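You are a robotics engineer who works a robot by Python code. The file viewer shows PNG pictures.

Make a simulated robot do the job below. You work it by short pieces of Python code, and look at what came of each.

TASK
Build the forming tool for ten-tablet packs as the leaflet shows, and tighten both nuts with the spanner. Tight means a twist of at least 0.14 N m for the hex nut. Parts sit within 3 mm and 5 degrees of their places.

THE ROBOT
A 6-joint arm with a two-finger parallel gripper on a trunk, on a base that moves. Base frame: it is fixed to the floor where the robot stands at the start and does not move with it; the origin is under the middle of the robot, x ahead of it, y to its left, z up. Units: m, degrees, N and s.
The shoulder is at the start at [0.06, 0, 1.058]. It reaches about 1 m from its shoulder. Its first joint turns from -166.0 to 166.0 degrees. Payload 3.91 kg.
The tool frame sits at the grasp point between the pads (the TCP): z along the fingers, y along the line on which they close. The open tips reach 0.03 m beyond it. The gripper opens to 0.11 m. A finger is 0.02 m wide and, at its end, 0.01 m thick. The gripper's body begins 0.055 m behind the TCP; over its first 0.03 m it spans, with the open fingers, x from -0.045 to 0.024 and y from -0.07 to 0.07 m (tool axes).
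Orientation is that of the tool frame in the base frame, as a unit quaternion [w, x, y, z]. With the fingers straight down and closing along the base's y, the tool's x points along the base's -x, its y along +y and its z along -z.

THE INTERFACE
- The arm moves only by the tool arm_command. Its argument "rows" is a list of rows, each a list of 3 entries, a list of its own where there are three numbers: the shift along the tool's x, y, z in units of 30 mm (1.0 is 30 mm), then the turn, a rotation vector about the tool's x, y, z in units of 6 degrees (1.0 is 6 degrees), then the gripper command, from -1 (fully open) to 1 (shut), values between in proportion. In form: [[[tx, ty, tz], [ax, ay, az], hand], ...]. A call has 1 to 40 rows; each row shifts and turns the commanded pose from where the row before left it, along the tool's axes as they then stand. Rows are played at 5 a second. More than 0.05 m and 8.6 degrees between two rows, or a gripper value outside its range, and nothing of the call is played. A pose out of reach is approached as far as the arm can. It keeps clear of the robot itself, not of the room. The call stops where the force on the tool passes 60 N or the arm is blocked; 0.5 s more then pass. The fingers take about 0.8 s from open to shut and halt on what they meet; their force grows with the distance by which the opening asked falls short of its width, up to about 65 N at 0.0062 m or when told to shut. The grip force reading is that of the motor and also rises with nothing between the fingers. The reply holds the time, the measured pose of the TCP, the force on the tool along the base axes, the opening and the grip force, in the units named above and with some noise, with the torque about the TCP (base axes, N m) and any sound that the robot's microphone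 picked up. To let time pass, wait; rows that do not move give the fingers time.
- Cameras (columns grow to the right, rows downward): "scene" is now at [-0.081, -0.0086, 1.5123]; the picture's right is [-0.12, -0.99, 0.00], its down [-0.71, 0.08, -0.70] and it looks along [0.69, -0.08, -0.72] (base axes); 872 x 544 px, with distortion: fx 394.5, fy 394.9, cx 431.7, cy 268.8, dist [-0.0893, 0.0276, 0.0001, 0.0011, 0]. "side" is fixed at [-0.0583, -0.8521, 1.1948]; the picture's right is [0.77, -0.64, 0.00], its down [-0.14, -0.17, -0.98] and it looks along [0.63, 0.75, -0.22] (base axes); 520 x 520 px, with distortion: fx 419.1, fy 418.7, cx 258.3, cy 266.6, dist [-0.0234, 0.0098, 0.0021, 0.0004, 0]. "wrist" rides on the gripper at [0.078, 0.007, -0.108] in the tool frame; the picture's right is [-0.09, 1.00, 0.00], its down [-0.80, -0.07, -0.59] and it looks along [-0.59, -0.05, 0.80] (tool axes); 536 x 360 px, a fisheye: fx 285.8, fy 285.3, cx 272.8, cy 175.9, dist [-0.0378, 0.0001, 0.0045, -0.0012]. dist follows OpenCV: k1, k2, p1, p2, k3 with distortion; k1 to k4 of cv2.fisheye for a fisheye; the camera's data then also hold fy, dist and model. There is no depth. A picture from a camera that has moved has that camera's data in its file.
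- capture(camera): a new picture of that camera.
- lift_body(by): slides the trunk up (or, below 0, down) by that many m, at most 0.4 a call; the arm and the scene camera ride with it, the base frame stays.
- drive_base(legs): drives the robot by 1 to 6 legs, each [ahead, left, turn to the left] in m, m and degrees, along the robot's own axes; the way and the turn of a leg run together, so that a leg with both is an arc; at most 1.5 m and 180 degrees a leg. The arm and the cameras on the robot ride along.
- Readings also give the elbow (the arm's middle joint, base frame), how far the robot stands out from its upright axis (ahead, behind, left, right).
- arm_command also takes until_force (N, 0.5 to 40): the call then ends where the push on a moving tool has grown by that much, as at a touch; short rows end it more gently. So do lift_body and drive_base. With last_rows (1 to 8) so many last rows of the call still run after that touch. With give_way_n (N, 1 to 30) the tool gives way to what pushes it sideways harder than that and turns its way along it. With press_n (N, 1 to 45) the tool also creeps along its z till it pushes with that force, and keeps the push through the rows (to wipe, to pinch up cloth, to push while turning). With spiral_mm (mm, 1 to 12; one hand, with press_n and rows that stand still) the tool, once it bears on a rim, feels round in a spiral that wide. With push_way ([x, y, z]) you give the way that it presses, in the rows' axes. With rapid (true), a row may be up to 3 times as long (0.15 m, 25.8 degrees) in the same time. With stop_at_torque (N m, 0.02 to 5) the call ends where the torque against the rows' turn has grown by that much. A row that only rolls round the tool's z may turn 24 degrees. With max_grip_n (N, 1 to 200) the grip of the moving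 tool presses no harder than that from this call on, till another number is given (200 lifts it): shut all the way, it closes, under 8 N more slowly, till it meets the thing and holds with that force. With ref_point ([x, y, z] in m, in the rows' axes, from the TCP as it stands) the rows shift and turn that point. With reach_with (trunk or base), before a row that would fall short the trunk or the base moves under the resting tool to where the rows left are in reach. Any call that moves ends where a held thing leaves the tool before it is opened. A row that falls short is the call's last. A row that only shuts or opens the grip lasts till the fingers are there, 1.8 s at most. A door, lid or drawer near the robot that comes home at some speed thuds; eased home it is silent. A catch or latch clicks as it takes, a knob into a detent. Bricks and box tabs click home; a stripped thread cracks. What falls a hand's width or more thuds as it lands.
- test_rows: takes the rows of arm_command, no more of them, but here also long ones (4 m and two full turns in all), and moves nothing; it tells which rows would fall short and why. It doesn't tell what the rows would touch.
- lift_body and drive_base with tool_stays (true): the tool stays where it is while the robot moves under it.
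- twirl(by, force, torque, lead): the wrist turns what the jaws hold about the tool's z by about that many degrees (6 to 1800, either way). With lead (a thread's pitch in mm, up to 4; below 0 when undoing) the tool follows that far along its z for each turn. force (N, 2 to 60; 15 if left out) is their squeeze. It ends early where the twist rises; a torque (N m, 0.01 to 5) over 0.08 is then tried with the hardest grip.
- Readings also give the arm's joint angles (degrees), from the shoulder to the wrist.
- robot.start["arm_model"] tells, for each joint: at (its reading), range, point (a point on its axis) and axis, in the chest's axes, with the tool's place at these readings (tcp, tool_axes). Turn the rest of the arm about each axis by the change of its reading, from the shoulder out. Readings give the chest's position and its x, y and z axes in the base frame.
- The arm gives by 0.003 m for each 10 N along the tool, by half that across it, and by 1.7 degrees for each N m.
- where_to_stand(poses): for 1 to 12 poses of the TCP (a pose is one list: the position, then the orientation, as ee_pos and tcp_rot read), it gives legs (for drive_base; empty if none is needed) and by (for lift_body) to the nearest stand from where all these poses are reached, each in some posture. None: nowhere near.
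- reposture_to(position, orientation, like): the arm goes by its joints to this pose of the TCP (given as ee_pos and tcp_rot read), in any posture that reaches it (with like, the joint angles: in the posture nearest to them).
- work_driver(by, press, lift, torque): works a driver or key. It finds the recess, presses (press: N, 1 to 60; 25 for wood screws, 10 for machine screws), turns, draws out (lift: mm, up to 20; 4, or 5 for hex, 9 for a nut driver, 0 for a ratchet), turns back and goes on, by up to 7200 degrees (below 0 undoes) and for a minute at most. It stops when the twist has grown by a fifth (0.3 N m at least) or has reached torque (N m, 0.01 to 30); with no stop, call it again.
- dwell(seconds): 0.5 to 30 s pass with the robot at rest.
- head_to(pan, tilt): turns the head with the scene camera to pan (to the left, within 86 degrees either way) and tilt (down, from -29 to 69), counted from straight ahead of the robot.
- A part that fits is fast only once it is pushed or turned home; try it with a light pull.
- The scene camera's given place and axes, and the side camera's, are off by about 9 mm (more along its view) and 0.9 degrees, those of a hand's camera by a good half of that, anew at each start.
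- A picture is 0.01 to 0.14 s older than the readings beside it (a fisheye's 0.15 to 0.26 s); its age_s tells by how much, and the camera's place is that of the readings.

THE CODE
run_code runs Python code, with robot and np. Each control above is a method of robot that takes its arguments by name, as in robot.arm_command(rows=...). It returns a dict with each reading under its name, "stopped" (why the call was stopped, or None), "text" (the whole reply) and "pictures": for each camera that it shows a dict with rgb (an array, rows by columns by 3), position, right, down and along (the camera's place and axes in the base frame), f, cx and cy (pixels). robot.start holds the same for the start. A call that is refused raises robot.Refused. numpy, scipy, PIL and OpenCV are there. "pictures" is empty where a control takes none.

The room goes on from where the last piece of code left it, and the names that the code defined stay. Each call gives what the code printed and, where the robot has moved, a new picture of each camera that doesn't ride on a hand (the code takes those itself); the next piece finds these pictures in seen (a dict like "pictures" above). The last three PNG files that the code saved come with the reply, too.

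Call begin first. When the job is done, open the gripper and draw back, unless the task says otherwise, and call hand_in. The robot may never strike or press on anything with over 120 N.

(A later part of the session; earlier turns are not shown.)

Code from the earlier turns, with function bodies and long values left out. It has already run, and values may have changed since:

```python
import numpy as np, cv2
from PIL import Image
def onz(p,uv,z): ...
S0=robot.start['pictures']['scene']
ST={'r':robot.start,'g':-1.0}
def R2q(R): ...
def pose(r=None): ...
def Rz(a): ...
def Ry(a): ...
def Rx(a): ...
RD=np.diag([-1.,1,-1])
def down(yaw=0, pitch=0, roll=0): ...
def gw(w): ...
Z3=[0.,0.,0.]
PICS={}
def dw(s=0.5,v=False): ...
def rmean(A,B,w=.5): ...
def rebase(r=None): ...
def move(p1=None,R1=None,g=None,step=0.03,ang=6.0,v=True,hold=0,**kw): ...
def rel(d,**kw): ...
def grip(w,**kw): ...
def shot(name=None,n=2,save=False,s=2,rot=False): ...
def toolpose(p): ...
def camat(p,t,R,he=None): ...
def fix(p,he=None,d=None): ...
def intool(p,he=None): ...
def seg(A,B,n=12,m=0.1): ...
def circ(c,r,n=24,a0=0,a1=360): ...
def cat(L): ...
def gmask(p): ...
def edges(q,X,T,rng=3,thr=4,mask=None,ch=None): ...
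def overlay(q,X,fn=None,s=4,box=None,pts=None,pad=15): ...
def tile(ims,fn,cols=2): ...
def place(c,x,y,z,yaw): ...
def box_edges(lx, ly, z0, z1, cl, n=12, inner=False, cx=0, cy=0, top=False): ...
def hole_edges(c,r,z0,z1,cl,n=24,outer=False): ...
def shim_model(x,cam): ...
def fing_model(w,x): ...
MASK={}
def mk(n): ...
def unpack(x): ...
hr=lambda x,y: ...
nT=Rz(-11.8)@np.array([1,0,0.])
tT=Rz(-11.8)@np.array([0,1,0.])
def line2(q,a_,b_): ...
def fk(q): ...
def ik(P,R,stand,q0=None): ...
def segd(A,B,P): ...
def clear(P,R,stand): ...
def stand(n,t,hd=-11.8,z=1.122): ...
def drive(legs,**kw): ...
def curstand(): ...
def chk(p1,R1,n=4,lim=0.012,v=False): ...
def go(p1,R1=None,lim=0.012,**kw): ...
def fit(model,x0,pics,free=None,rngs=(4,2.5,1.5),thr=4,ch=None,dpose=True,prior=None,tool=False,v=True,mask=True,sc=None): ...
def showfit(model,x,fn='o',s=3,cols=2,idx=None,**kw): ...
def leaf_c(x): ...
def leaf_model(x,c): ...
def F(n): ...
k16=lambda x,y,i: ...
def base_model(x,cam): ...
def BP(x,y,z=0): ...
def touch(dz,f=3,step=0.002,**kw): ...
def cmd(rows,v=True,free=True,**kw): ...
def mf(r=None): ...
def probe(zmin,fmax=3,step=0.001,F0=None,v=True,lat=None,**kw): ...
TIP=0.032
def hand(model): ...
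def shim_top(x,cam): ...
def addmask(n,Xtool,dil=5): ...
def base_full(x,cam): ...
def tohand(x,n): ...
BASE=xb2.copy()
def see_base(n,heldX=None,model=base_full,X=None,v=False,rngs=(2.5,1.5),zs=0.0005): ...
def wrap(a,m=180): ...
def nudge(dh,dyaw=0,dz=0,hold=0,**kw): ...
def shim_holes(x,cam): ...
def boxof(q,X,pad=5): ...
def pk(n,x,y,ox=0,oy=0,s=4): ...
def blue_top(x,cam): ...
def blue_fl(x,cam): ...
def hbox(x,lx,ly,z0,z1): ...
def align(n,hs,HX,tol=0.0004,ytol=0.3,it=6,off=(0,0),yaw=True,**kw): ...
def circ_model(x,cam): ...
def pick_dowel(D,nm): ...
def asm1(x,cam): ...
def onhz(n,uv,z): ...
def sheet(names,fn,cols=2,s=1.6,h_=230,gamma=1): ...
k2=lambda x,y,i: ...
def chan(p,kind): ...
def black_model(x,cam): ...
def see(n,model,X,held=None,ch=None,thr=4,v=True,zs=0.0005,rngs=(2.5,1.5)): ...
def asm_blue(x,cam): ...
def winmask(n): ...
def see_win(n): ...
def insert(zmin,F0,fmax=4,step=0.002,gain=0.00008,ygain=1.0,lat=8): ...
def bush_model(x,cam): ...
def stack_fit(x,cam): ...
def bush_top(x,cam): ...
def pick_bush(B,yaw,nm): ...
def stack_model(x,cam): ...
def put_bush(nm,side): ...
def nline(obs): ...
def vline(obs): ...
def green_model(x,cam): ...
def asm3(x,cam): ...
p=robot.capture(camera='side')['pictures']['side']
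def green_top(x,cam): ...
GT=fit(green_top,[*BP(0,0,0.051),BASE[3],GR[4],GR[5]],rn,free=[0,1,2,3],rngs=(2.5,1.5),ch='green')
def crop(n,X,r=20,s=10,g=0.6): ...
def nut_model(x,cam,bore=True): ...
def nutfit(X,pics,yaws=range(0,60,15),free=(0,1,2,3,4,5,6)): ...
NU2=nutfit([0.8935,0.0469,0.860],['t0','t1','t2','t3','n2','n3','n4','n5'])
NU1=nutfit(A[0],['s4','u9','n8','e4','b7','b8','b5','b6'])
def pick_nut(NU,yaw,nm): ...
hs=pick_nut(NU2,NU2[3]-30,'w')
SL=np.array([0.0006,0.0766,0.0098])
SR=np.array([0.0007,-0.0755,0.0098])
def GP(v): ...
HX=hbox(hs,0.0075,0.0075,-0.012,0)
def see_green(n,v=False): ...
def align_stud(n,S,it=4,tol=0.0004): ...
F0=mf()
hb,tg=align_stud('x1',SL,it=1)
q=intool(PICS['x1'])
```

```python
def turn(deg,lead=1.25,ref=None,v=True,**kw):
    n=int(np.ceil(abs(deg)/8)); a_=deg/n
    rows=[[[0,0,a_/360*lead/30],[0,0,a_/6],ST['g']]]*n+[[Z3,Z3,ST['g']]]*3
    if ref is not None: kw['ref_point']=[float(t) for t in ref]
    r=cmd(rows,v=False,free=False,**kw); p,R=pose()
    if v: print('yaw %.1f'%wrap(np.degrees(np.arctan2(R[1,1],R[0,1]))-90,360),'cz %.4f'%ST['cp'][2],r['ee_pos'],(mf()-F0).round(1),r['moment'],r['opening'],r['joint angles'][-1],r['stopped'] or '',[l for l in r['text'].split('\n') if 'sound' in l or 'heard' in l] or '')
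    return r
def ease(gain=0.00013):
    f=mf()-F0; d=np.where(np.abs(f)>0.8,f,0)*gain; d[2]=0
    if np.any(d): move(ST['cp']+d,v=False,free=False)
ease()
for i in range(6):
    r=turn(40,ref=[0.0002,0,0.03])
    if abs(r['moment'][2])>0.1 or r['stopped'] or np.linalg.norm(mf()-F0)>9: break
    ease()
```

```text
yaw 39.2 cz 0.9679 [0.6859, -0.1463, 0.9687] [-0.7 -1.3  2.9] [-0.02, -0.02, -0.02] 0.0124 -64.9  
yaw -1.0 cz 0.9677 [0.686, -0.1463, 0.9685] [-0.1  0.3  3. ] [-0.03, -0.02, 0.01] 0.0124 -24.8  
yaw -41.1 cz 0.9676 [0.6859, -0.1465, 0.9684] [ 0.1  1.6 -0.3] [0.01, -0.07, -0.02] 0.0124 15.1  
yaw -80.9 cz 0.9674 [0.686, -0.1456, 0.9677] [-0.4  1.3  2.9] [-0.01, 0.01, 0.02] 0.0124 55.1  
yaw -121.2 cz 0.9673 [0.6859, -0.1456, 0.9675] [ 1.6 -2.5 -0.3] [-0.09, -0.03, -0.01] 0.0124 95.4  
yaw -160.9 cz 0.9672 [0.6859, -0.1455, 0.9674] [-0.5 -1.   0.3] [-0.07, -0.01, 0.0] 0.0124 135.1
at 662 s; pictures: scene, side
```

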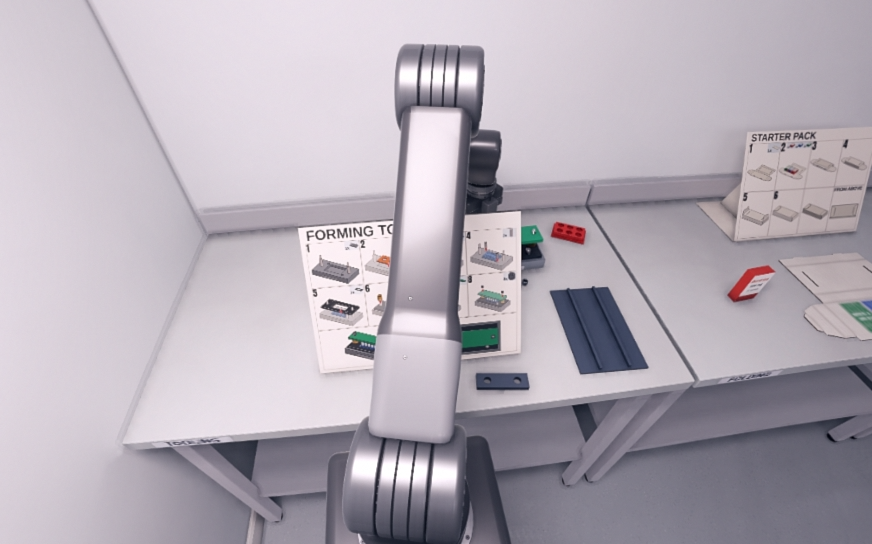

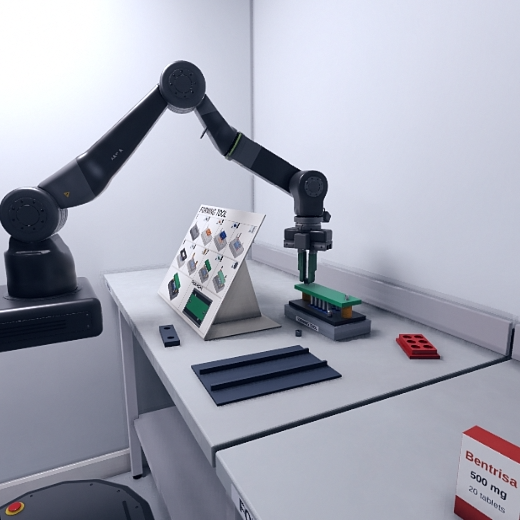

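```python
for i in range(2):
    r=move(ST['cp']+[0,0,0.0009],hold=4,v=False,free=False); print(ST['cp'][2],r['ee_pos'],mf()-F0)
r=move(ST['cp']-[0,0,0.0018],hold=4,v=False,free=False); print(ST['cp'][2],r['ee_pos'],mf()-F0)
```

```text
0.9680663001178981 [0.6859, -0.1456, 0.9674] [-0.32  1.16  0.02]
0.9689663001178981 [0.6859, -0.1456, 0.9674] [-0.01  1.74 -5.07]
0.9671663001178981 [0.6859, -0.1456, 0.9674] [ 0.03  2.32 -0.81]
at 666 s; pictures: scene, side
```

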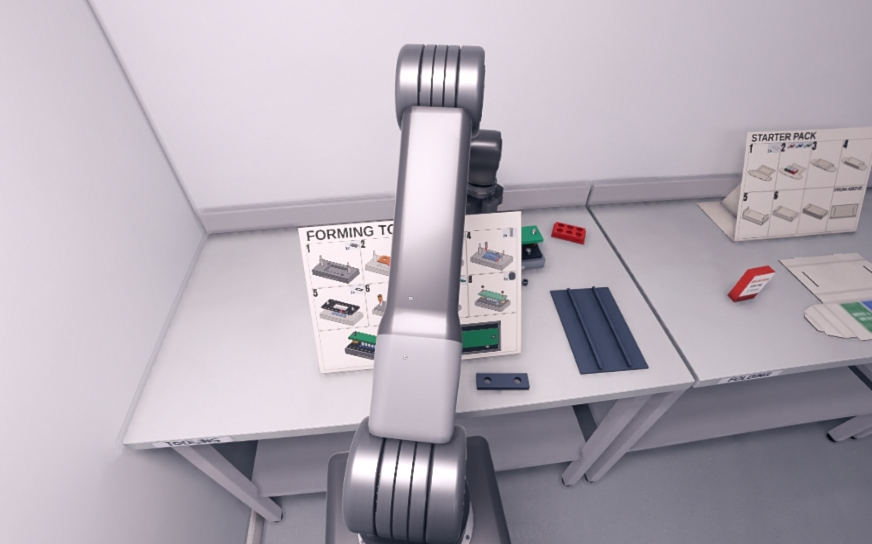

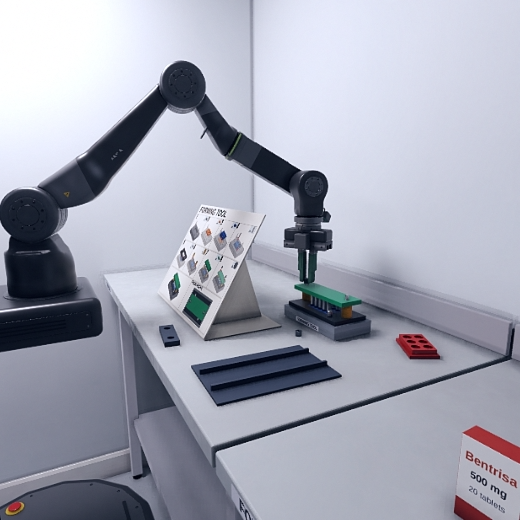

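```python
ease()
cmd([[Z3,Z3,gw(0.024)]]*4,max_grip_n=200)
cmd([[Z3,[0,0,-20/6],ST['g']]]*9+[[Z3,Z3,ST['g']]]*2); print(ST['r']['joint angles'])
def twirl(**kw):
    r=robot.twirl(**kw); ST['r']=r; rebase(r); ST['g']=gw(r['opening']); print(r['text']); return r
cp0=ST['cp'].copy()
r=twirl(by=540,force=4,torque=0.04,lead=1.25)
```

```text
t 667.2 p [ 0.6861 -0.1457  0.9676] z [-0.001  0.006 -1.   ] yaw -160.7 F [0.3, 0.6, 0.1] M [0.0, 0.02, -0.03] op 0.0242 gf 0.0 stop None {}
t 669.6 p [ 0.6864 -0.1453  0.9688] z [ 0.005  0.005 -1.   ] yaw 19.0 F [0.7, 0.4, 0.0] M [-0.05, -0.03, 0.0] op 0.0242 gf 0.0 stop None {}
[13.9, 57.0, 0.0, 62.9, 0.3, 59.8, -44.9]
time_s: 672.5
ee_pos: [0.6858, -0.1466, 0.969]
tcp_rot: [-0.001, -0.166, 0.986, 0.001]
force: [0.8, -1.1, -0.1]
mean force: [-0.64, -0.21, 0.81]
moment: [-0.03, -0.03, 0.02]
opening: 0.0128
gripper_force: 7.6
joint angles: [13.8, 57.1, 0.0, 62.7, 0.0, 60.2, -44.8]
elbow: [0.4525, 0.04, 1.3946]
trunk travel left (down, up): [-0.536, 0.004]
robot x, y, heading: [0.0961, 0.1944, -11.9]
stands out: [0.716, 0.28, 0.28, 0.28]
chest position: [0.096, 0.1948, 1.1204]
chest axes: [[0.9786, -0.2057, -0.0018], [0.2057, 0.9786, 0.0008], [0.0016, -0.0012, 1.0]]
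head pan, tilt: [-6.7, 45.7]
fingers rolled: 0.0
strokes: 0
stopped: the grip shut on nothing
at 672 s; pictures: scene, side
```

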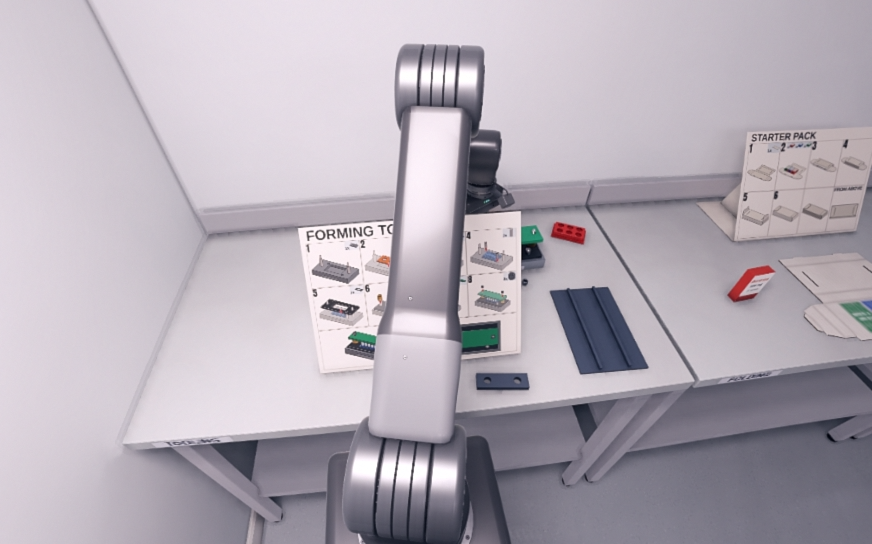

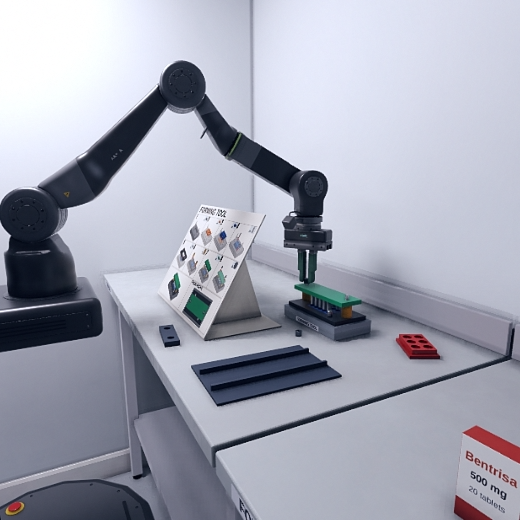

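```python
shot('x2'); Image.fromarray((255*(PICS['x2']['rgb']/255.)**0.6).astype(np.uint8)).crop((220,90,330,180)).resize((880,720),Image.BICUBIC).save('o.png')
def regrip(back,f=6):
    cmd([[Z3,Z3,gw(0.024)]]*3,max_grip_n=200,v=False)
    n=int(np.ceil(abs(back)/20)); cmd([[Z3,[0,0,-back/n/6],ST['g']]]*n+[[Z3,Z3,ST['g']]]*2,v=False)
    cmd([[Z3,Z3,1.0]]*8,max_grip_n=f); ease()
def mz(n=4):
    return np.mean([dw()['moment'][2] for i in range(n)])
def stroke(deg,step=30,lim=0.045):
    op0=ST['r']['opening']; done=0
    while done<deg-1:
        r=turn(step,stop_at_torque=0.06); done+=step
        if r['stopped'] or r['moment'][2]>lim or r['opening']>op0+0.0003:
            m=mz(); print('check mz %.3f'%m,ST['r']['opening'],ST['r']['gripper_force'])
            if m>0.025 or ST['r']['opening']>op0+0.0003: return True
        f=mf()-F0; d=np.where(np.abs(f)>1.0,f,0)*np.array([1.3e-4,1.3e-4,2e-4])
        if np.any(d): move(ST['cp']+d,v=False,free=False)
    return False
regrip(120)
seated=stroke(300)
```

```text
t 679.0 p [ 0.6864 -0.1462  0.9684] z [ 0.004  0.005 -1.   ] yaw -220.9 F [0.5, 0.5, 2.6] M [0.01, -0.02, 0.0] op 0.0127 gf 7.0 stop None {}
yaw 109.2 cz 0.9685 [0.6867, -0.1459, 0.9682] [1.1 0.3 2.8] [-0.01, -0.04, 0.02] 0.0127 -134.9  
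yaw 79.0 cz 0.9690 [0.6864, -0.1463, 0.9683] [2.6 1.  0.5] [0.03, -0.05, 0.01] 0.0127 -105.0  
yaw 48.9 cz 0.9689 [0.6867, -0.1465, 0.9682] [0.5 1.9 0.3] [0.04, -0.04, 0.02] 0.0127 -74.9  
yaw 19.0 cz 0.9688 [0.6868, -0.1465, 0.9681] [ 2.5 -1.5  0.1] [-0.07, -0.08, -0.03] 0.0127 -44.5  
yaw -10.8 cz 0.9686 [0.6868, -0.1468, 0.968] [ 0.2 -0.9  0. ] [-0.02, -0.04, -0.02] 0.0127 -14.7  
yaw -41.2 cz 0.9685 [0.6867, -0.1457, 0.9673] [-0.7 -1.5  0.1] [-0.04, 0.0, 0.02] 0.0127 15.4  
yaw -71.0 cz 0.9684 [0.6867, -0.1458, 0.9673] [-1.1 -1.3  0.6] [-0.04, 0.01, 0.0] 0.0127 45.6  
yaw -101.0 cz 0.9683 [0.6865, -0.1458, 0.9672] [-0.9 -1.5 -0.3] [-0.05, 0.03, 0.0] 0.0127 75.6  
yaw -131.1 cz 0.9682 [0.6862, -0.1456, 0.9672] [-1.1 -1.2  0.2] [-0.03, 0.04, -0.03] 0.0127 105.6  
yaw -161.1 cz 0.9681 [0.6849, -0.1466, 0.9681] [-2.5  1.8  0.6] [0.03, 0.04, 0.0] 0.0127 135.3
at 697 s; pictures: scene, side, o.png
```

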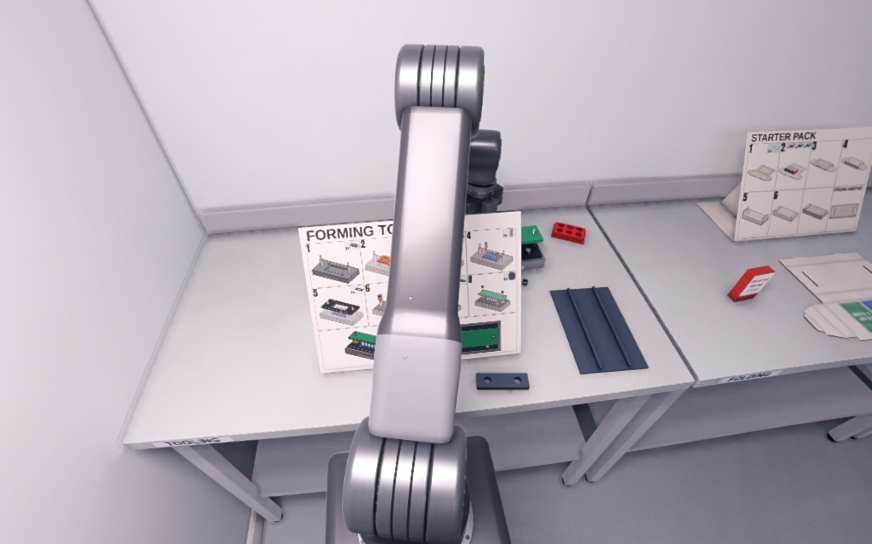

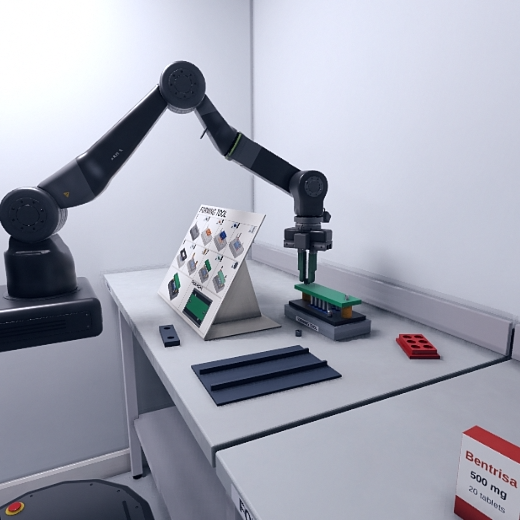

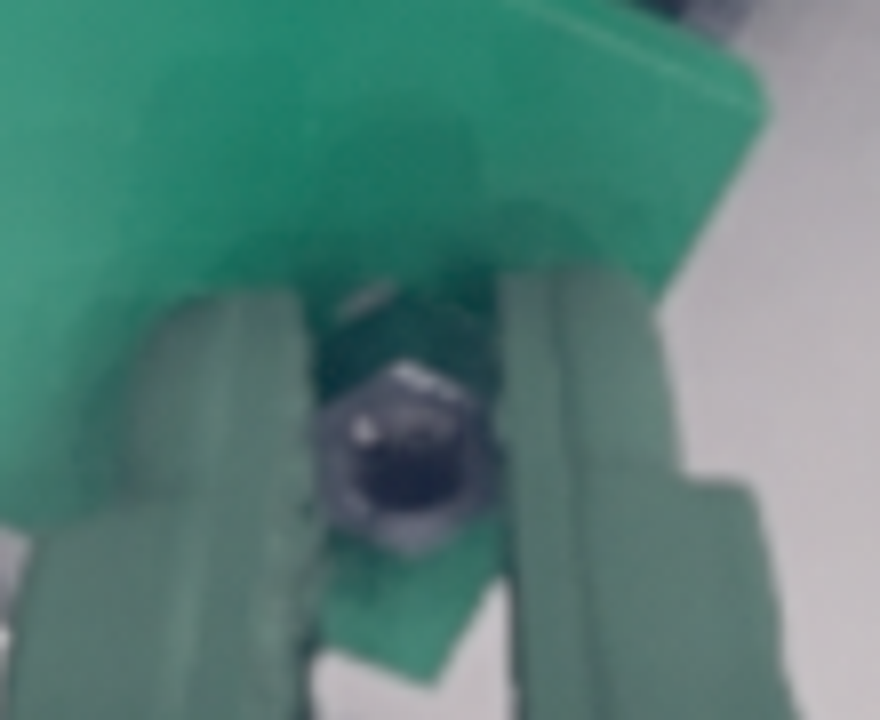

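```python
def regrip(back,f=6,dz=0):
    cmd([[Z3,Z3,gw(0.024)]]*3,max_grip_n=200,v=False)
    n=int(np.ceil(abs(back)/20)); cmd([[Z3,[0,0,-back/n/6],ST['g']]]*n+[[Z3,Z3,ST['g']]]*2,v=False)
    if dz: move(ST['cp']+[0,0,dz],v=False,hold=2)
    cmd([[Z3,Z3,1.0]]*8,max_grip_n=f); ease()
for k in range(3):
    regrip(300,dz=-0.002 if k==0 else 0)
    seated=stroke(300)
    if seated: break
print(seated,k)
```

```text
t 706.5 p [ 0.6858 -0.1469  0.9657] z [ 0.002  0.006 -1.   ] yaw -221.0 F [0.6, 1.6, 0.6] M [0.02, -0.01, 0.01] op 0.013 gf 5.8 stop None {}
yaw 109.1 cz 0.9663 [0.6861, -0.1468, 0.9657] [1.1 1.5 0.1] [0.05, -0.03, 0.0] 0.013 -135.1  
yaw 79.0 cz 0.9662 [0.6862, -0.1466, 0.9656] [2.5 0.9 0.2] [0.04, -0.05, 0.0] 0.013 -104.6  
yaw 48.9 cz 0.9661 [0.6858, -0.1465, 0.9663] [0.5 1.5 0.4] [0.0, -0.02, -0.02] 0.013 -74.9  
yaw 18.9 cz 0.9660 [0.6859, -0.1466, 0.9662] [-0.6 -0.8  0.4] [-0.06, 0.01, -0.02] 0.013 -44.8  
yaw -10.8 cz 0.9659 [0.686, -0.1467, 0.9661] [-1.2 -1.6 -0. ] [-0.03, -0.01, 0.0] 0.013 -15.1  
yaw -40.9 cz 0.9658 [0.6858, -0.1468, 0.966] [-1.4 -1.4  0.4] [0.0, 0.01, -0.01] 0.013 15.2  
yaw -71.0 cz 0.9657 [0.6857, -0.1468, 0.9659] [ 1.3 -2.3  0.7] [-0.04, -0.03, 0.01] 0.013 45.4  
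yaw -101.0 cz 0.9656 [0.6856, -0.1468, 0.966] [-0.2  1.1  0.2] [0.03, -0.02, 0.0] 0.013 75.2  
yaw -131.1 cz 0.9655 [0.6853, -0.1469, 0.9661] [0.1 2.6 0.5] [0.07, 0.02, -0.02] 0.013 105.2  
yaw -160.8 cz 0.9654 [0.6854, -0.1467, 0.9662] [-1.3 -0.4  0.5] [-0.04, 0.02, 0.0] 0.013 135.1  
t 734.6 p [ 0.6861 -0.1464  0.967 ] z [-0.004  0.006 -1.   ] yaw -220.9 F [-1.0, -1.2, 2.1] M [-0.06, 0.03, -0.03] op 0.0128 gf 6.5 stop None {}
yaw 109.1 cz 0.9655 [0.686, -0.1464, 0.9668] [0.5 1.3 3. ] [0.02, 0.0, -0.01] 0.0131 -135.1  
yaw 79.3 cz 0.9660 [0.6862, -0.1463, 0.9667] [0.1 1.2 0.2] [0.02, 0.0, -0.02] 0.0131 -104.8  
yaw 48.8 cz 0.9659 [0.6862, -0.1464, 0.9667] [-0.2 -0.4  0.3] [-0.02, -0.01, 0.02] 0.0131 -74.5  
yaw 19.1 cz 0.9658 [0.6863, -0.1463, 0.9668] [-1.  -1.1 -0.4] [-0.03, 0.02, -0.01] 0.0131 -44.7  
yaw -10.7 cz 0.9657 [0.6863, -0.1464, 0.9668] [-0.6 -1.2  0.2] [-0.04, 0.03, 0.02] 0.0129 -14.8  
yaw -40.7 cz 0.9655 [0.6863, -0.1464, 0.9668] [-1.2 -1.4  0.2] [-0.02, 0.02, 0.01] 0.0127 15.2  
yaw -70.9 cz 0.9654 [0.6866, -0.1474, 0.9668] [-0.9 -1.4  0.7] [-0.06, 0.03, -0.03] 0.0128 45.3  
yaw -100.7 cz 0.9653 [0.6865, -0.1472, 0.9669] [-1.  -1.2 -0.9] [-0.02, 0.03, 0.02] 0.0126 75.1  
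yaw -130.9 cz 0.9652 [0.6864, -0.1474, 0.967] [0.4 2.5 0.4] [0.08, -0.02, 0.02] 0.0126 104.9  
yaw -160.8 cz 0.9651 [0.6864, -0.1472, 0.9671] [-1.2 -1.  -0.1] [-0.04, 0.0, -0.02] 0.0127 135.3  
t 761.3 p [ 0.6859 -0.1464  0.9676] z [-0.002  0.007 -1.   ] yaw -220.9 F [2.0, 2.3, -0.3] M [0.09, -0.04, -0.03] op 0.0128 gf 7.2 stop None {}
yaw 108.8 cz 0.9655 [0.6857, -0.1463, 0.9674] [3.  0.7 2. ] [0.05, -0.12, -0.02] 0.0128 -134.9  
yaw 79.0 cz 0.9658 [0.6858, -0.1462, 0.9672] [-0.6 -1.3  0.2] [-0.03, 0.01, 0.01] 0.0128 -104.7  
yaw 48.9 cz 0.9656 [0.6858, -0.1462, 0.9671] [-0.4 -1.2  2.4] [-0.05, 0.02, 0.01] 0.0128 -74.6  
yaw 18.9 cz 0.9660 [0.6864, -0.1465, 0.9679] [-0.3  1.   0.4] [0.01, -0.05, 0.02] 0.0128 -44.9  
yaw -11.0 cz 0.9659 [0.6864, -0.1463, 0.9679] [0.4 1.5 0.1] [0.02, 0.01, 0.0] 0.0128 -14.8  
yaw -41.0 cz 0.9658 [0.6863, -0.1462, 0.9678] [-0.4 -0.1 -0.1] [-0.04, -0.02, 0.02] 0.0128 15.3  
yaw -70.8 cz 0.9657 [0.6863, -0.1462, 0.9679] [-0.8 -0.4 -2.5] [-0.01, 0.0, 0.0] 0.0128 45.1  
yaw -100.9 cz 0.9651 [0.6865, -0.1462, 0.9679] [-0.6 -1.   0.3] [-0.06, -0.01, -0.01] 0.0128 75.1  
yaw -123.5 cz 0.9680 [0.6867, -0.146, 0.968] [-0.3 -0.7  0. ] [0.0, 0.03, 0.0] 0.0128 97.8 stopped in row 4: the torque grew by the amount asked; the commanded pose is now the measured one 
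check mz -0.023 0.0128 7.2
yaw -127.2 cz 0.9680 [0.6867, -0.1461, 0.968] [-0.2 -0.6  0.5] [-0.02, -0.01, -0.01] 0.0128 101.4 stopped in row 2: the torque grew by the amount asked; the commanded pose is now the measured one 
check mz -0.017 0.0128 7.7
False 2
at 784 s; pictures: scene, side
```

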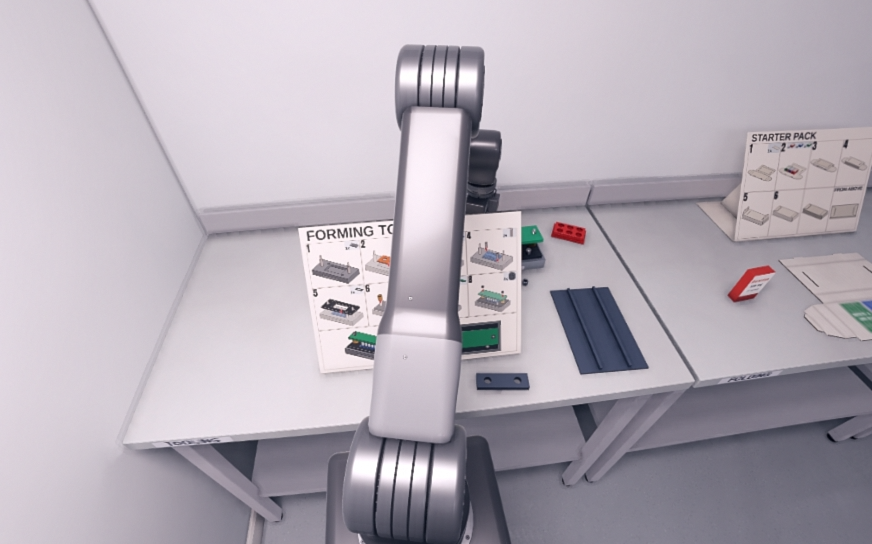

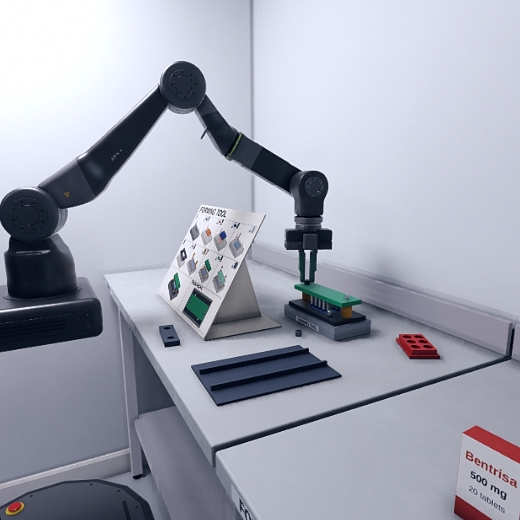

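```python
NUTYAW=wrap(np.degrees(np.arctan2(pose()[1][1,1],pose()[1][0,1])),60); print('flat normal',NUTYAW)
cmd([[Z3,Z3,gw(0.03)]]*3,max_grip_n=200)
move(ST['cp']+[0,0,0.03],step=0.01); move(ST['cp'],down(-60),g=gw(0.11),ang=8); move(GP(SL)+[0,0,0.05],down(0),ang=8); shot('y0')
go(GP(SL)+Rz(79)@np.array([-0.05,0,0.04]),down(79),ang=8); shot('y1')
go(GP(SL)+Rz(45)@np.array([-0.03,0.07,0.04]),down(45),ang=8); shot('y2')
go(GP(SL)+Rz(79)@np.array([-0.06,0,0.035]),down(79,25),ang=8); shot('y3')
go(GP(SL)+[0.01,0,0.08],down(60))
tile([crop(n,GP(SL),25,8,0.7) for n in('y0','y1','y2','y3')],'o',4)
p=robot.capture(camera='side')['pictures']['side']
Image.fromarray(p['rgb']).crop((285,270,365,320)).resize((1280,800),Image.BICUBIC).save('side.png')
```

```text
flat normal 22.976540051183044
t 784.8 p [ 0.6862 -0.1466  0.9666] z [-0.007  0.005 -1.   ] yaw -126.9 F [0.3, 0.5, -1.1] M [0.03, 0.02, -0.01] op 0.0297 gf 0.0 stop None {}
t 786.2 p [ 0.687  -0.1487  0.9965] z [-0.007  0.005 -1.   ] yaw -126.9 F [-0.2, 0.0, 0.5] M [0.0, 0.0, -0.01] op 0.0297 gf 0.0 stop None {}
t 788.3 p [ 0.6867 -0.1476  0.9966] z [ 0.003  0.001 -1.   ] yaw -59.6 F [0.3, -1.1, -0.1] M [-0.02, -0.01, -0.01] op 0.1098 gf 0.1 stop None {}
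t 790.4 p [ 0.6854 -0.1458  0.9884] z [ 0.  0. -1.] yaw 0.2 F [1.2, -0.2, -0.5] M [-0.01, -0.03, 0.07] op 0.1098 gf 0.1 stop None {}
t 793.3 p [ 0.6749 -0.1969  0.9777] z [ 0.001 -0.002 -1.   ] yaw 79.1 F [0.8, -0.1, -0.5] M [0.0, 0.01, -0.01] op 0.1098 gf 0.1 stop None {}
Traceback (most recent call last):
  File "code76", line 6, in <module>
    go(GP(SL)+Rz(45)@np.array([-0.03,0.07,0.04]),down(45),ang=8); shot('y2')
    ~~^^^^^^^^^^^^^^^^^^^^^^^^^^^^^^^^^^^^^^^^^^^^^^^^^^^^^^^^^^
  File "code20", line 14, in go
    chk(p1,R1,n=max(1,int(np.linalg.norm(np.array(p1)-ST['cp'])/0.05)+1+int(Rot.from_matrix(ST['cR'].T@R1).magnitude()/0.4)),lim=lim); return move(p1,R1,**kw)
    ~~~^^^^^^^^^^^^^^^^^^^^^^^^^^^^^^^^^^^^^^^^^^^^^^^^^^^^^^^^^^^^^^^^^^^^^^^^^^^^^^^^^^^^^^^^^^^^^^^^^^^^^^^^^^^^^^^^^^^^^^^^^^^^^^
  File "code20", line 10, in chk
    if m<lim or c['err']>0.001: raise Exception('clearance %s %s tips %.3f'%(P,c,tips))
                                ^^^^^^^^^^^^^^^^^^^^^^^^^^^^^^^^^^^^^^^^^^^^^^^^^^^^^^^
Exception: clearance [ 0.6358 -0.1447  0.9779] {'q': array([ 16.,  52.,   0.,  72.,  -0.,  56., -84.]), 'err': np.float64(0.0), 'fore': np.float64(0.069), 'wrist': np.float64(0.04), 'cam': np.float64(0.045), 'body': np.float64(0.004)} tips 0.026
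at 794 s; pictures: scene, side
```

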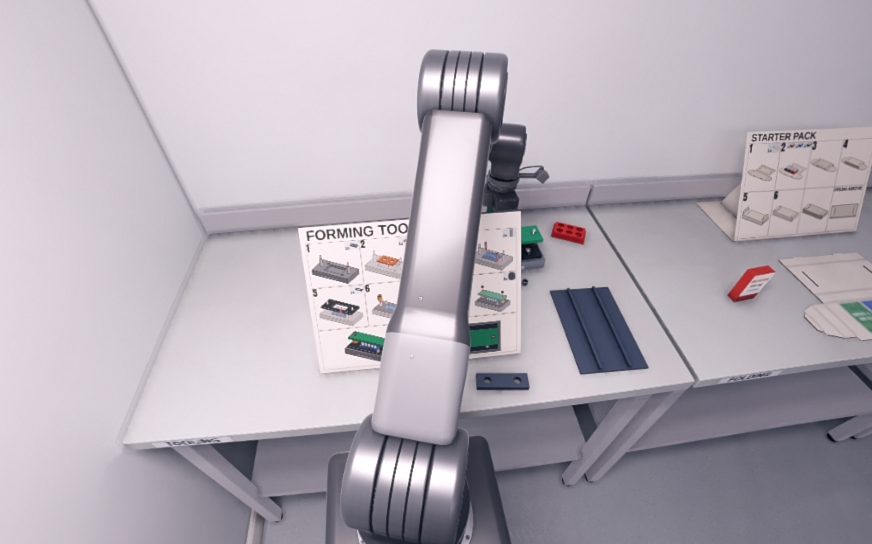

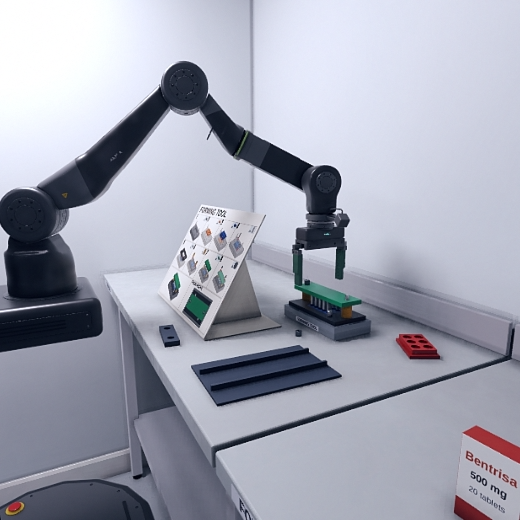

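```python
go(GP(SL)+Rz(79)@np.array([-0.055,0,0.035]),down(79,35),ang=8); shot('y2')
go(GP(SL)+Rz(79)@np.array([-0.025,0,0.03]),down(79,35),ang=8); shot('y3')
go(GP(SL)+[0.01,0,0.08],down(60))
tile([crop(n,GP(SL),25,8,0.7) for n in('y0','y1','y2','y3')],'o',4)
p=robot.capture(camera='side')['pictures']['side']
Image.fromarray(p['rgb']).crop((285,270,365,320)).resize((1280,800),Image.BICUBIC).save('side.png')
yn=['y0','y1','y2','y3']
def gn_model(x,cam):
    g=green_top(GT,cam); n_=nut_model(x,cam); return cat([g,n_,n_,n_])
NL=fit(gn_model,[*GP([SL[0],SL[1],0.0125]),NUTYAW,0.0065,0.004,0.012],yn,free=[0,1,2,3],rngs=(2,1.2))
print(Rz(-GT[3])@(NL[:3]-GT[:3]))
showfit(nut_model,NL,'o2',s=10,cols=4,pad=8)
```

```text
t 795.8 p [ 0.6761 -0.2003  0.9728] z [ 0.111  0.564 -0.818] yaw 79.1 F [0.2, -0.1, 0.0] M [0.02, 0.02, 0.01] op 0.1098 gf 0.1 stop None {}
t 797.1 p [ 0.6811 -0.1701  0.968 ] z [ 0.11   0.564 -0.818] yaw 79.2 F [-0.5, -0.2, 0.4] M [0.04, -0.02, -0.03] op 0.1098 gf 0.1 stop None {}
t 799.4 p [ 0.6968 -0.1471  1.017 ] z [ 0.004 -0.007 -1.   ] yaw 60.2 F [-0.4, 0.3, 0.2] M [-0.01, -0.01, -0.02] op 0.1098 gf 0.1 stop None {}
x [0.68663, -0.14673, 0.93954, 21.61638, 0.0065, 0.004, 0.012] 
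sd [0.0001, 0.00011, 0.00015, 1.18933, 0.0, 0.0, 0.0] rms px 0.65 n [201, 163, 120, 61]
[0.0009 0.0771 0.0114]
at 799 s; pictures: scene, side, o.png, side.png, o2.png
```

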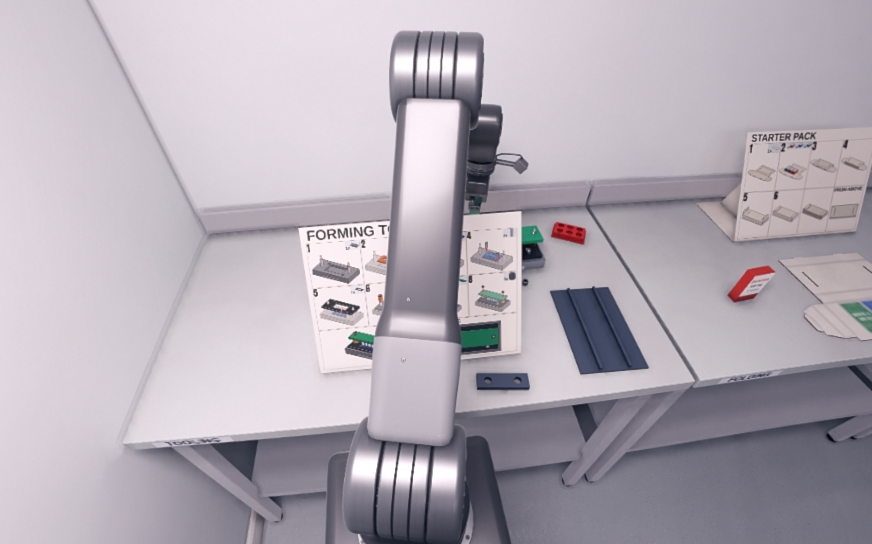

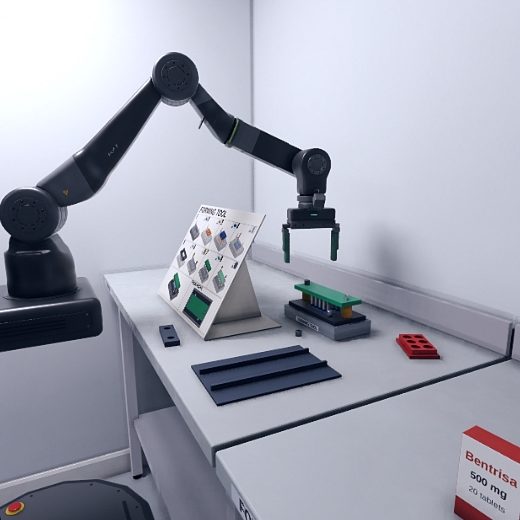

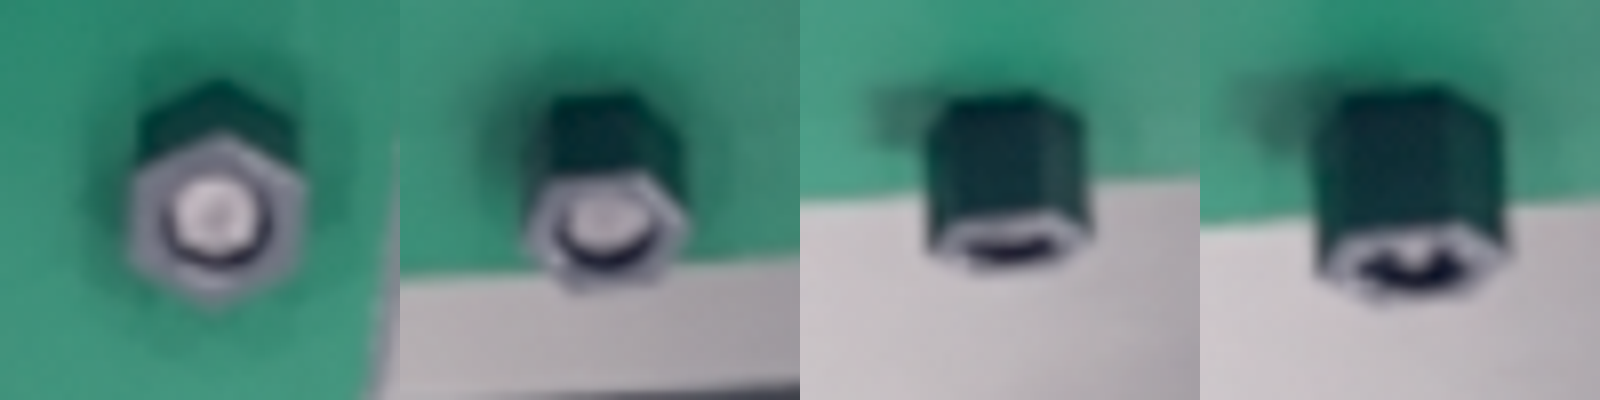

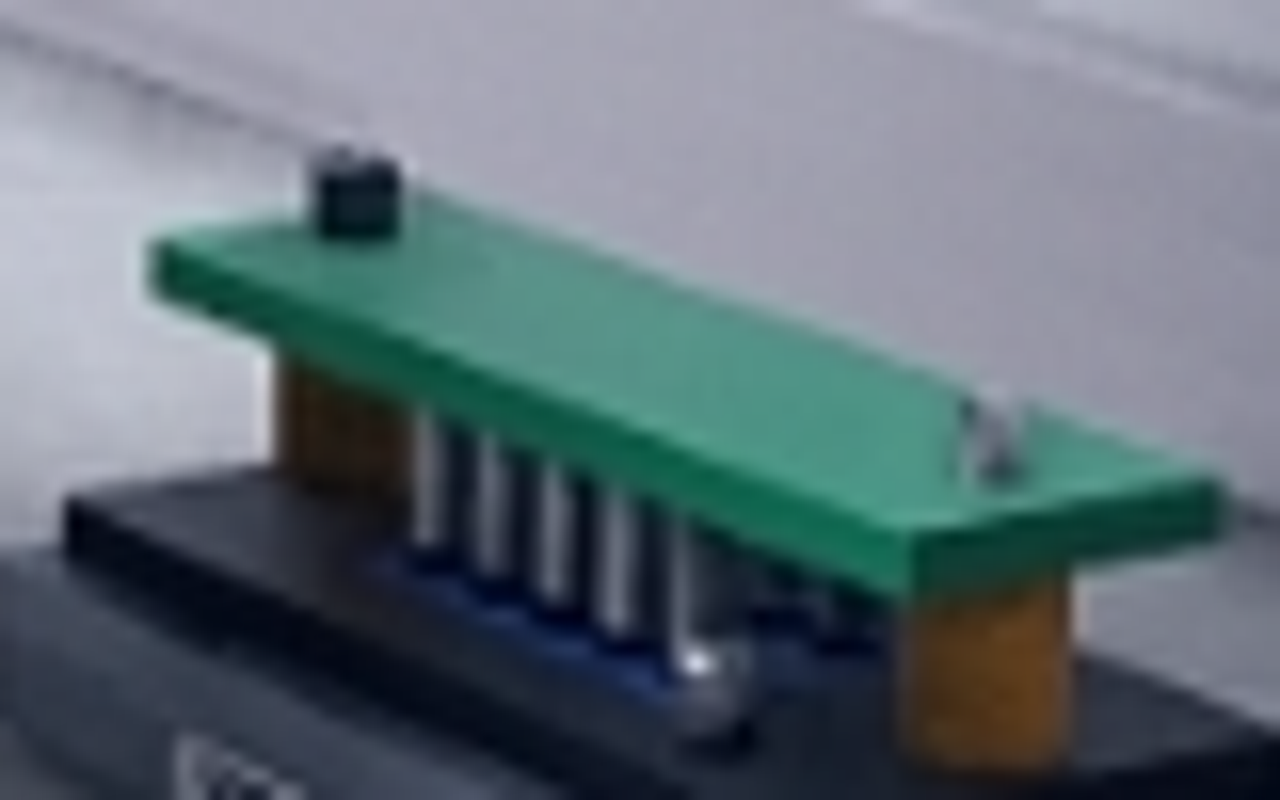

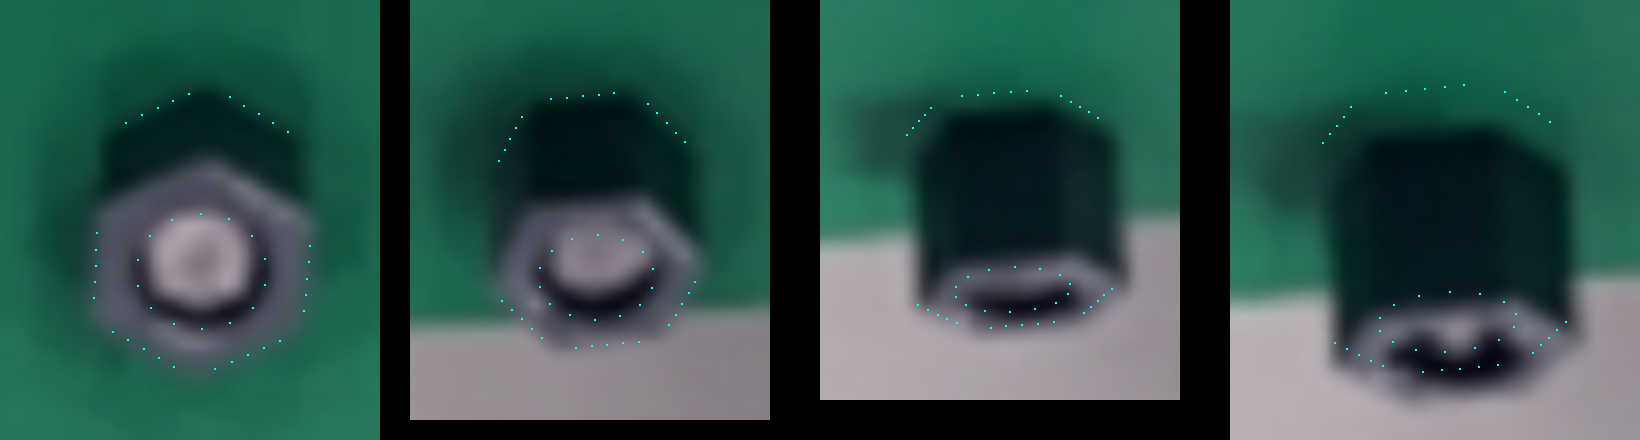

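```python
NL=np.r_[GP([SL[0],SL[1],0.012]),22.5,0.0065,0.004,0.012]
for t_ in(-0.3,-0.4,-0.5,-0.55,-0.6):
    st=stand(0.015,t_)
    print(t_,[ (yw,)+tuple(float(v) for k,v in clear([NU1[0],NU1[1],0.8835],down(yw),st).items() if k!='q') for yw in(-4,56)], clear([NU1[0],NU1[1],0.8835],down(-4),st)['q'])
    print('    stud',clear(GP(SR)+[0,0,0.026],down(0),st))
for n_,uv in(('u0',None),): pass
print(onz(S0,(536,495),0.0)@nT,onz(S0,(536,495),0.0)@tT,onz(S0,(561,497),0.0)@nT,onz(S0,(561,497),0.0)@tT)
sc=seen['scene']
for uv in[(567,483),(589,483)]: X=onz(sc,uv,0.0);print(X@nT,X@tT)
```

```text
-0.3 [(-4, 0.0, -0.027, 0.036, 0.051, 0.042), (56, 0.0, -0.027, 0.036, 0.134, 0.038)] [-26.  60.   0.  77.   0.  44.  18.]
    stud {'q': array([-19.,  60.,   0.,  58.,   0.,  62.,   7.]), 'err': np.float64(0.0), 'fore': np.float64(0.08), 'wrist': np.float64(0.13), 'cam': np.float64(0.112), 'body': np.float64(0.125)}
-0.4 [(-4, 0.0, -0.023, 0.036, 0.051, 0.042), (56, 0.0, -0.023, 0.036, 0.134, 0.038)] [-35.  63.   0.  68.   0.  49.  27.]
    stud {'q': array([-27.,  63.,   0.,  50.,   0.,  66.,  15.]), 'err': np.float64(0.0), 'fore': np.float64(0.079), 'wrist': np.float64(0.13), 'cam': np.float64(0.112), 'body': np.float64(0.125)}
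-0.5 [(-4, 0.0, -0.02, 0.036, 0.051, 0.042), (56, 0.0, -0.02, 0.036, 0.134, 0.038)] [-42.  68.   0.  55.   0.  56.  34.]
    stud {'q': array([-34.,  69.,   0.,  37.,   0.,  73.,  22.]), 'err': np.float64(0.0), 'fore': np.float64(0.079), 'wrist': np.float64(0.13), 'cam': np.float64(0.112), 'body': np.float64(0.125)}
-0.55 [(-4, 0.0, -0.019, 0.036, 0.051, 0.042), (56, 0.0, -0.019, 0.036, 0.134, 0.038)] [-45.  72.   0.  47.   0.  61.  37.]
    stud {'q': array([-37.,  74.,   0.,  28.,   0.,  78.,  25.]), 'err': np.float64(0.0), 'fore': np.float64(0.079), 'wrist': np.float64(0.13), 'cam': np.float64(0.112), 'body': np.float64(0.125)}
-0.6 [(-4, 0.0, -0.018, 0.036, 0.051, 0.042), (56, 0.0, -0.018, 0.036, 0.134, 0.038)] [-48.  76.   0.  37.   0.  67.  40.]
    stud {'q': array([-40.,  80.,   0.,  15.,   0.,  85.,  28.]), 'err': np.float64(0.0), 'fore': np.float64(0.078), 'wrist': np.float64(0.13), 'cam': np.float64(0.112), 'body': np.float64(0.125)}
0.32150459054906955 -0.3579569360666073 0.32094319656325604 -0.445474943024886
0.3303876632408807 -0.3494754707794743
0.3185003751956259 -0.4316607311911629
at 799 s; pictures: none, as the robot has not moved
```

```python
bx=np.array([[x,y,z] for x in np.linspace(-0.045,0.024,5) for y in np.linspace(-0.072,0.072,13) for z in(-0.055,-0.07,-0.085,-0.11)]+[[x,y,z] for x in(0.07,0.105) for y in(-0.012,0.026) for z in(-0.095,-0.135)])
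def stackd(P,R,pts=bx):
    X=(np.array(P)+pts@R.T-BASE[:3])@Rz(BASE[3]); d=[]
    for c,hh in[((0,0,-0.014),(0.0525,0.1005,0.0145)),((0,0,0.012),(0.044,0.092,0.012)),((0,0,0.025),(0.028,0.092,0.026)),((0,0.076,0.057),(0.008,0.008,0.006)),((0,-0.076,0.057),(0.008,0.008,0.006))]:
        d.append(np.linalg.norm(np.maximum(np.abs(X-c)-hh,0),axis=1).min())
    return round(min(d),4)
def tiltpose(NU,yaw,pit,gap=0.002):
    R=down(yaw,pit); zc=0.8483+gap+0.01*abs(np.sin(np.radians(pit)))
    tipc=np.array([NU[0],NU[1],zc])+R[:,2]/abs(R[2,2])*0.0035*np.array([1,1,0])
    return tipc-R[:,2]*TIP,R
for st in(stand(0.04,-0.05),stand(0.035,-0.15),stand(0.0,-0.3)):
    for yaw,pit in((-124,-20),(-124,-25),(-124,-30),(56,25)):
        P,R=tiltpose(NU1,yaw,pit); c=clear(P,R,st); print(round(np.dot(st[:2],tT[:2]),2),yaw,pit,c['q'],[float(c[k]) for k in('err','fore','wrist','cam','body')],stackd(P,R))
```

```text
-0.05 -124 -20 [10. 55.  0. 85. 32. 39. 78.] [0.0, 0.045, 0.09, 0.082, 0.065] 0.0156
-0.05 -124 -25 [12. 56.  0. 84. 38. 42. 70.] [0.0, 0.066, 0.099, 0.083, 0.071] 0.0171
-0.05 -124 -30 [15. 57.  0. 83. 45. 45. 64.] [0.0, 0.086, 0.106, 0.086, 0.077] 0.0185
-0.05 56 25 [  12.   56.    0.   84.   38.   42. -109.] [0.0, 0.066, 0.099, 0.184, 0.057] 0.0167
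-0.15 -124 -20 [-2. 55.  0. 87. 33. 34. 87.] [0.0, 0.044, 0.09, 0.082, 0.065] 0.0156
-0.15 -124 -25 [ 1. 55.  0. 87. 42. 36. 78.] [0.0, 0.067, 0.099, 0.083, 0.071] 0.0171
-0.15 -124 -30 [ 3. 56.  0. 86. 49. 38. 69.] [0.0, 0.09, 0.106, 0.086, 0.077] 0.0185
-0.15 56 25 [   1.   55.    0.   87.   42.   36. -102.] [0.0, 0.067, 0.099, 0.184, 0.057] 0.0167
-0.3 -124 -20 [-19.  58.   0.  79.  28.  33. 108.] [0.0, 0.039, 0.09, 0.082, 0.065] 0.0156
-0.3 -124 -25 [-16.  58.   0.  80.  38.  32.  98.] [0.0, 0.06, 0.099, 0.083, 0.071] 0.0171
-0.3 -124 -30 [-14.  58.   0.  80.  48.  33.  87.] [0.0, 0.084, 0.106, 0.086, 0.077] 0.0185
-0.3 56 25 [-16.  58.   0.  80.  38.  32. -82.] [0.0, 0.061, 0.099, 0.184, 0.057] 0.0167
at 799 s; pictures: none, as the robot has not moved
```

```python
go([0.71,-0.13,1.22],down(30))
drive([[-0.012,-0.28,0]])
c=curstand();print(np.dot(c[:2],nT[:2]),np.dot(c[:2],tT[:2]))
go([0.58,-0.36,1.10],down(-50)); 
yaw1=NU1[3]-150; P,R=tiltpose(NU1,yaw1,-20)
go(P+[-0.02,-0.04,0.14],R); 
def go2(P,R=None,slim=0.008,**kw):
    R=ST['cR'] if R is None else R
    for s_ in np.linspace(0,1,6)[1:]:
        d=stackd(ST['cp']+(np.array(P)-ST['cp'])*s_,rmean(ST['cR'],R,s_))
        if d<slim: raise Exception('stack %.4f'%d)
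    return go(P,R,**kw)
go2(P+[0,0,0.06],g=gw(0.03),step=0.02); go2(P+[0,0,0.02],step=0.01)
shot('z0',save=True)
x=fit(nut_model,[*NU1[:4],0.0065,0.004,0.012],['z0'],free=[0,1,3],thr=3,rngs=(2.5,1.5)); showfit(nut_model,x,s=10,cols=1)
print(ST['r']['joint angles'],ST['r']['chest position'])
```

```text
t 801.3 p [ 0.7095 -0.1306  1.2202] z [-0.002 -0.001 -1.   ] yaw 29.8 F [0.2, -0.2, 0.8] M [0.01, -0.01, -0.01] op 0.1098 gf 0.1 stop None {}
t 803.6 p [ 0.6419 -0.4026  1.22  ] z [ 0.  0. -1.] yaw 29.8 F [-0.6, -0.1, -0.1] M [0.0, 0.02, -0.04] op 0.1098 gf 0.1 stop None {}
[0.0195, -0.0752, -11.9] [0.0269, -0.079, 1.1217] -11.852658038697149 [-0.536, 0.004]
0.04248672085319077 -0.07182957991762896
t 806.8 p [ 0.5798 -0.36    1.0985] z [-0.002  0.001 -1.   ] yaw -50.2 F [0.9, 0.5, -0.2] M [-0.02, -0.01, 0.03] op 0.1098 gf 0.1 stop None {}
t 809.9 p [ 0.5409 -0.2823  1.0236] z [ 0.195  0.28  -0.94 ] yaw -124.2 F [0.0, -0.5, -0.6] M [0.02, 0.0, 0.01] op 0.1098 gf 0.1 stop None {}
t 811.4 p [ 0.5636 -0.2431  0.9424] z [ 0.189  0.283 -0.94 ] yaw -124.0 F [0.1, 0.2, 0.4] M [-0.03, -0.02, 0.01] op 0.0297 gf 0.1 stop None {}
t 812.8 p [ 0.5644 -0.2437  0.9041] z [ 0.19   0.286 -0.939] yaw -124.1 F [-0.3, 0.2, 0.5] M [0.01, -0.01, 0.02] op 0.0297 gf 0.1 stop None {}
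x [0.56956, -0.23448, 0.86006, 27.70416, 0.0065, 0.004, 0.012] 
sd [0.0001, 0.00012, 0.0, 3.23412, 0.0, 0.0, 0.0] rms px 0.51 n [35]
[7.2, 52.4, 0.0, 86.3, 30.8, 40.2, 81.5] [0.0268, -0.0786, 1.1217]
at 813 s; pictures: scene, side, z0.png, o.png
```

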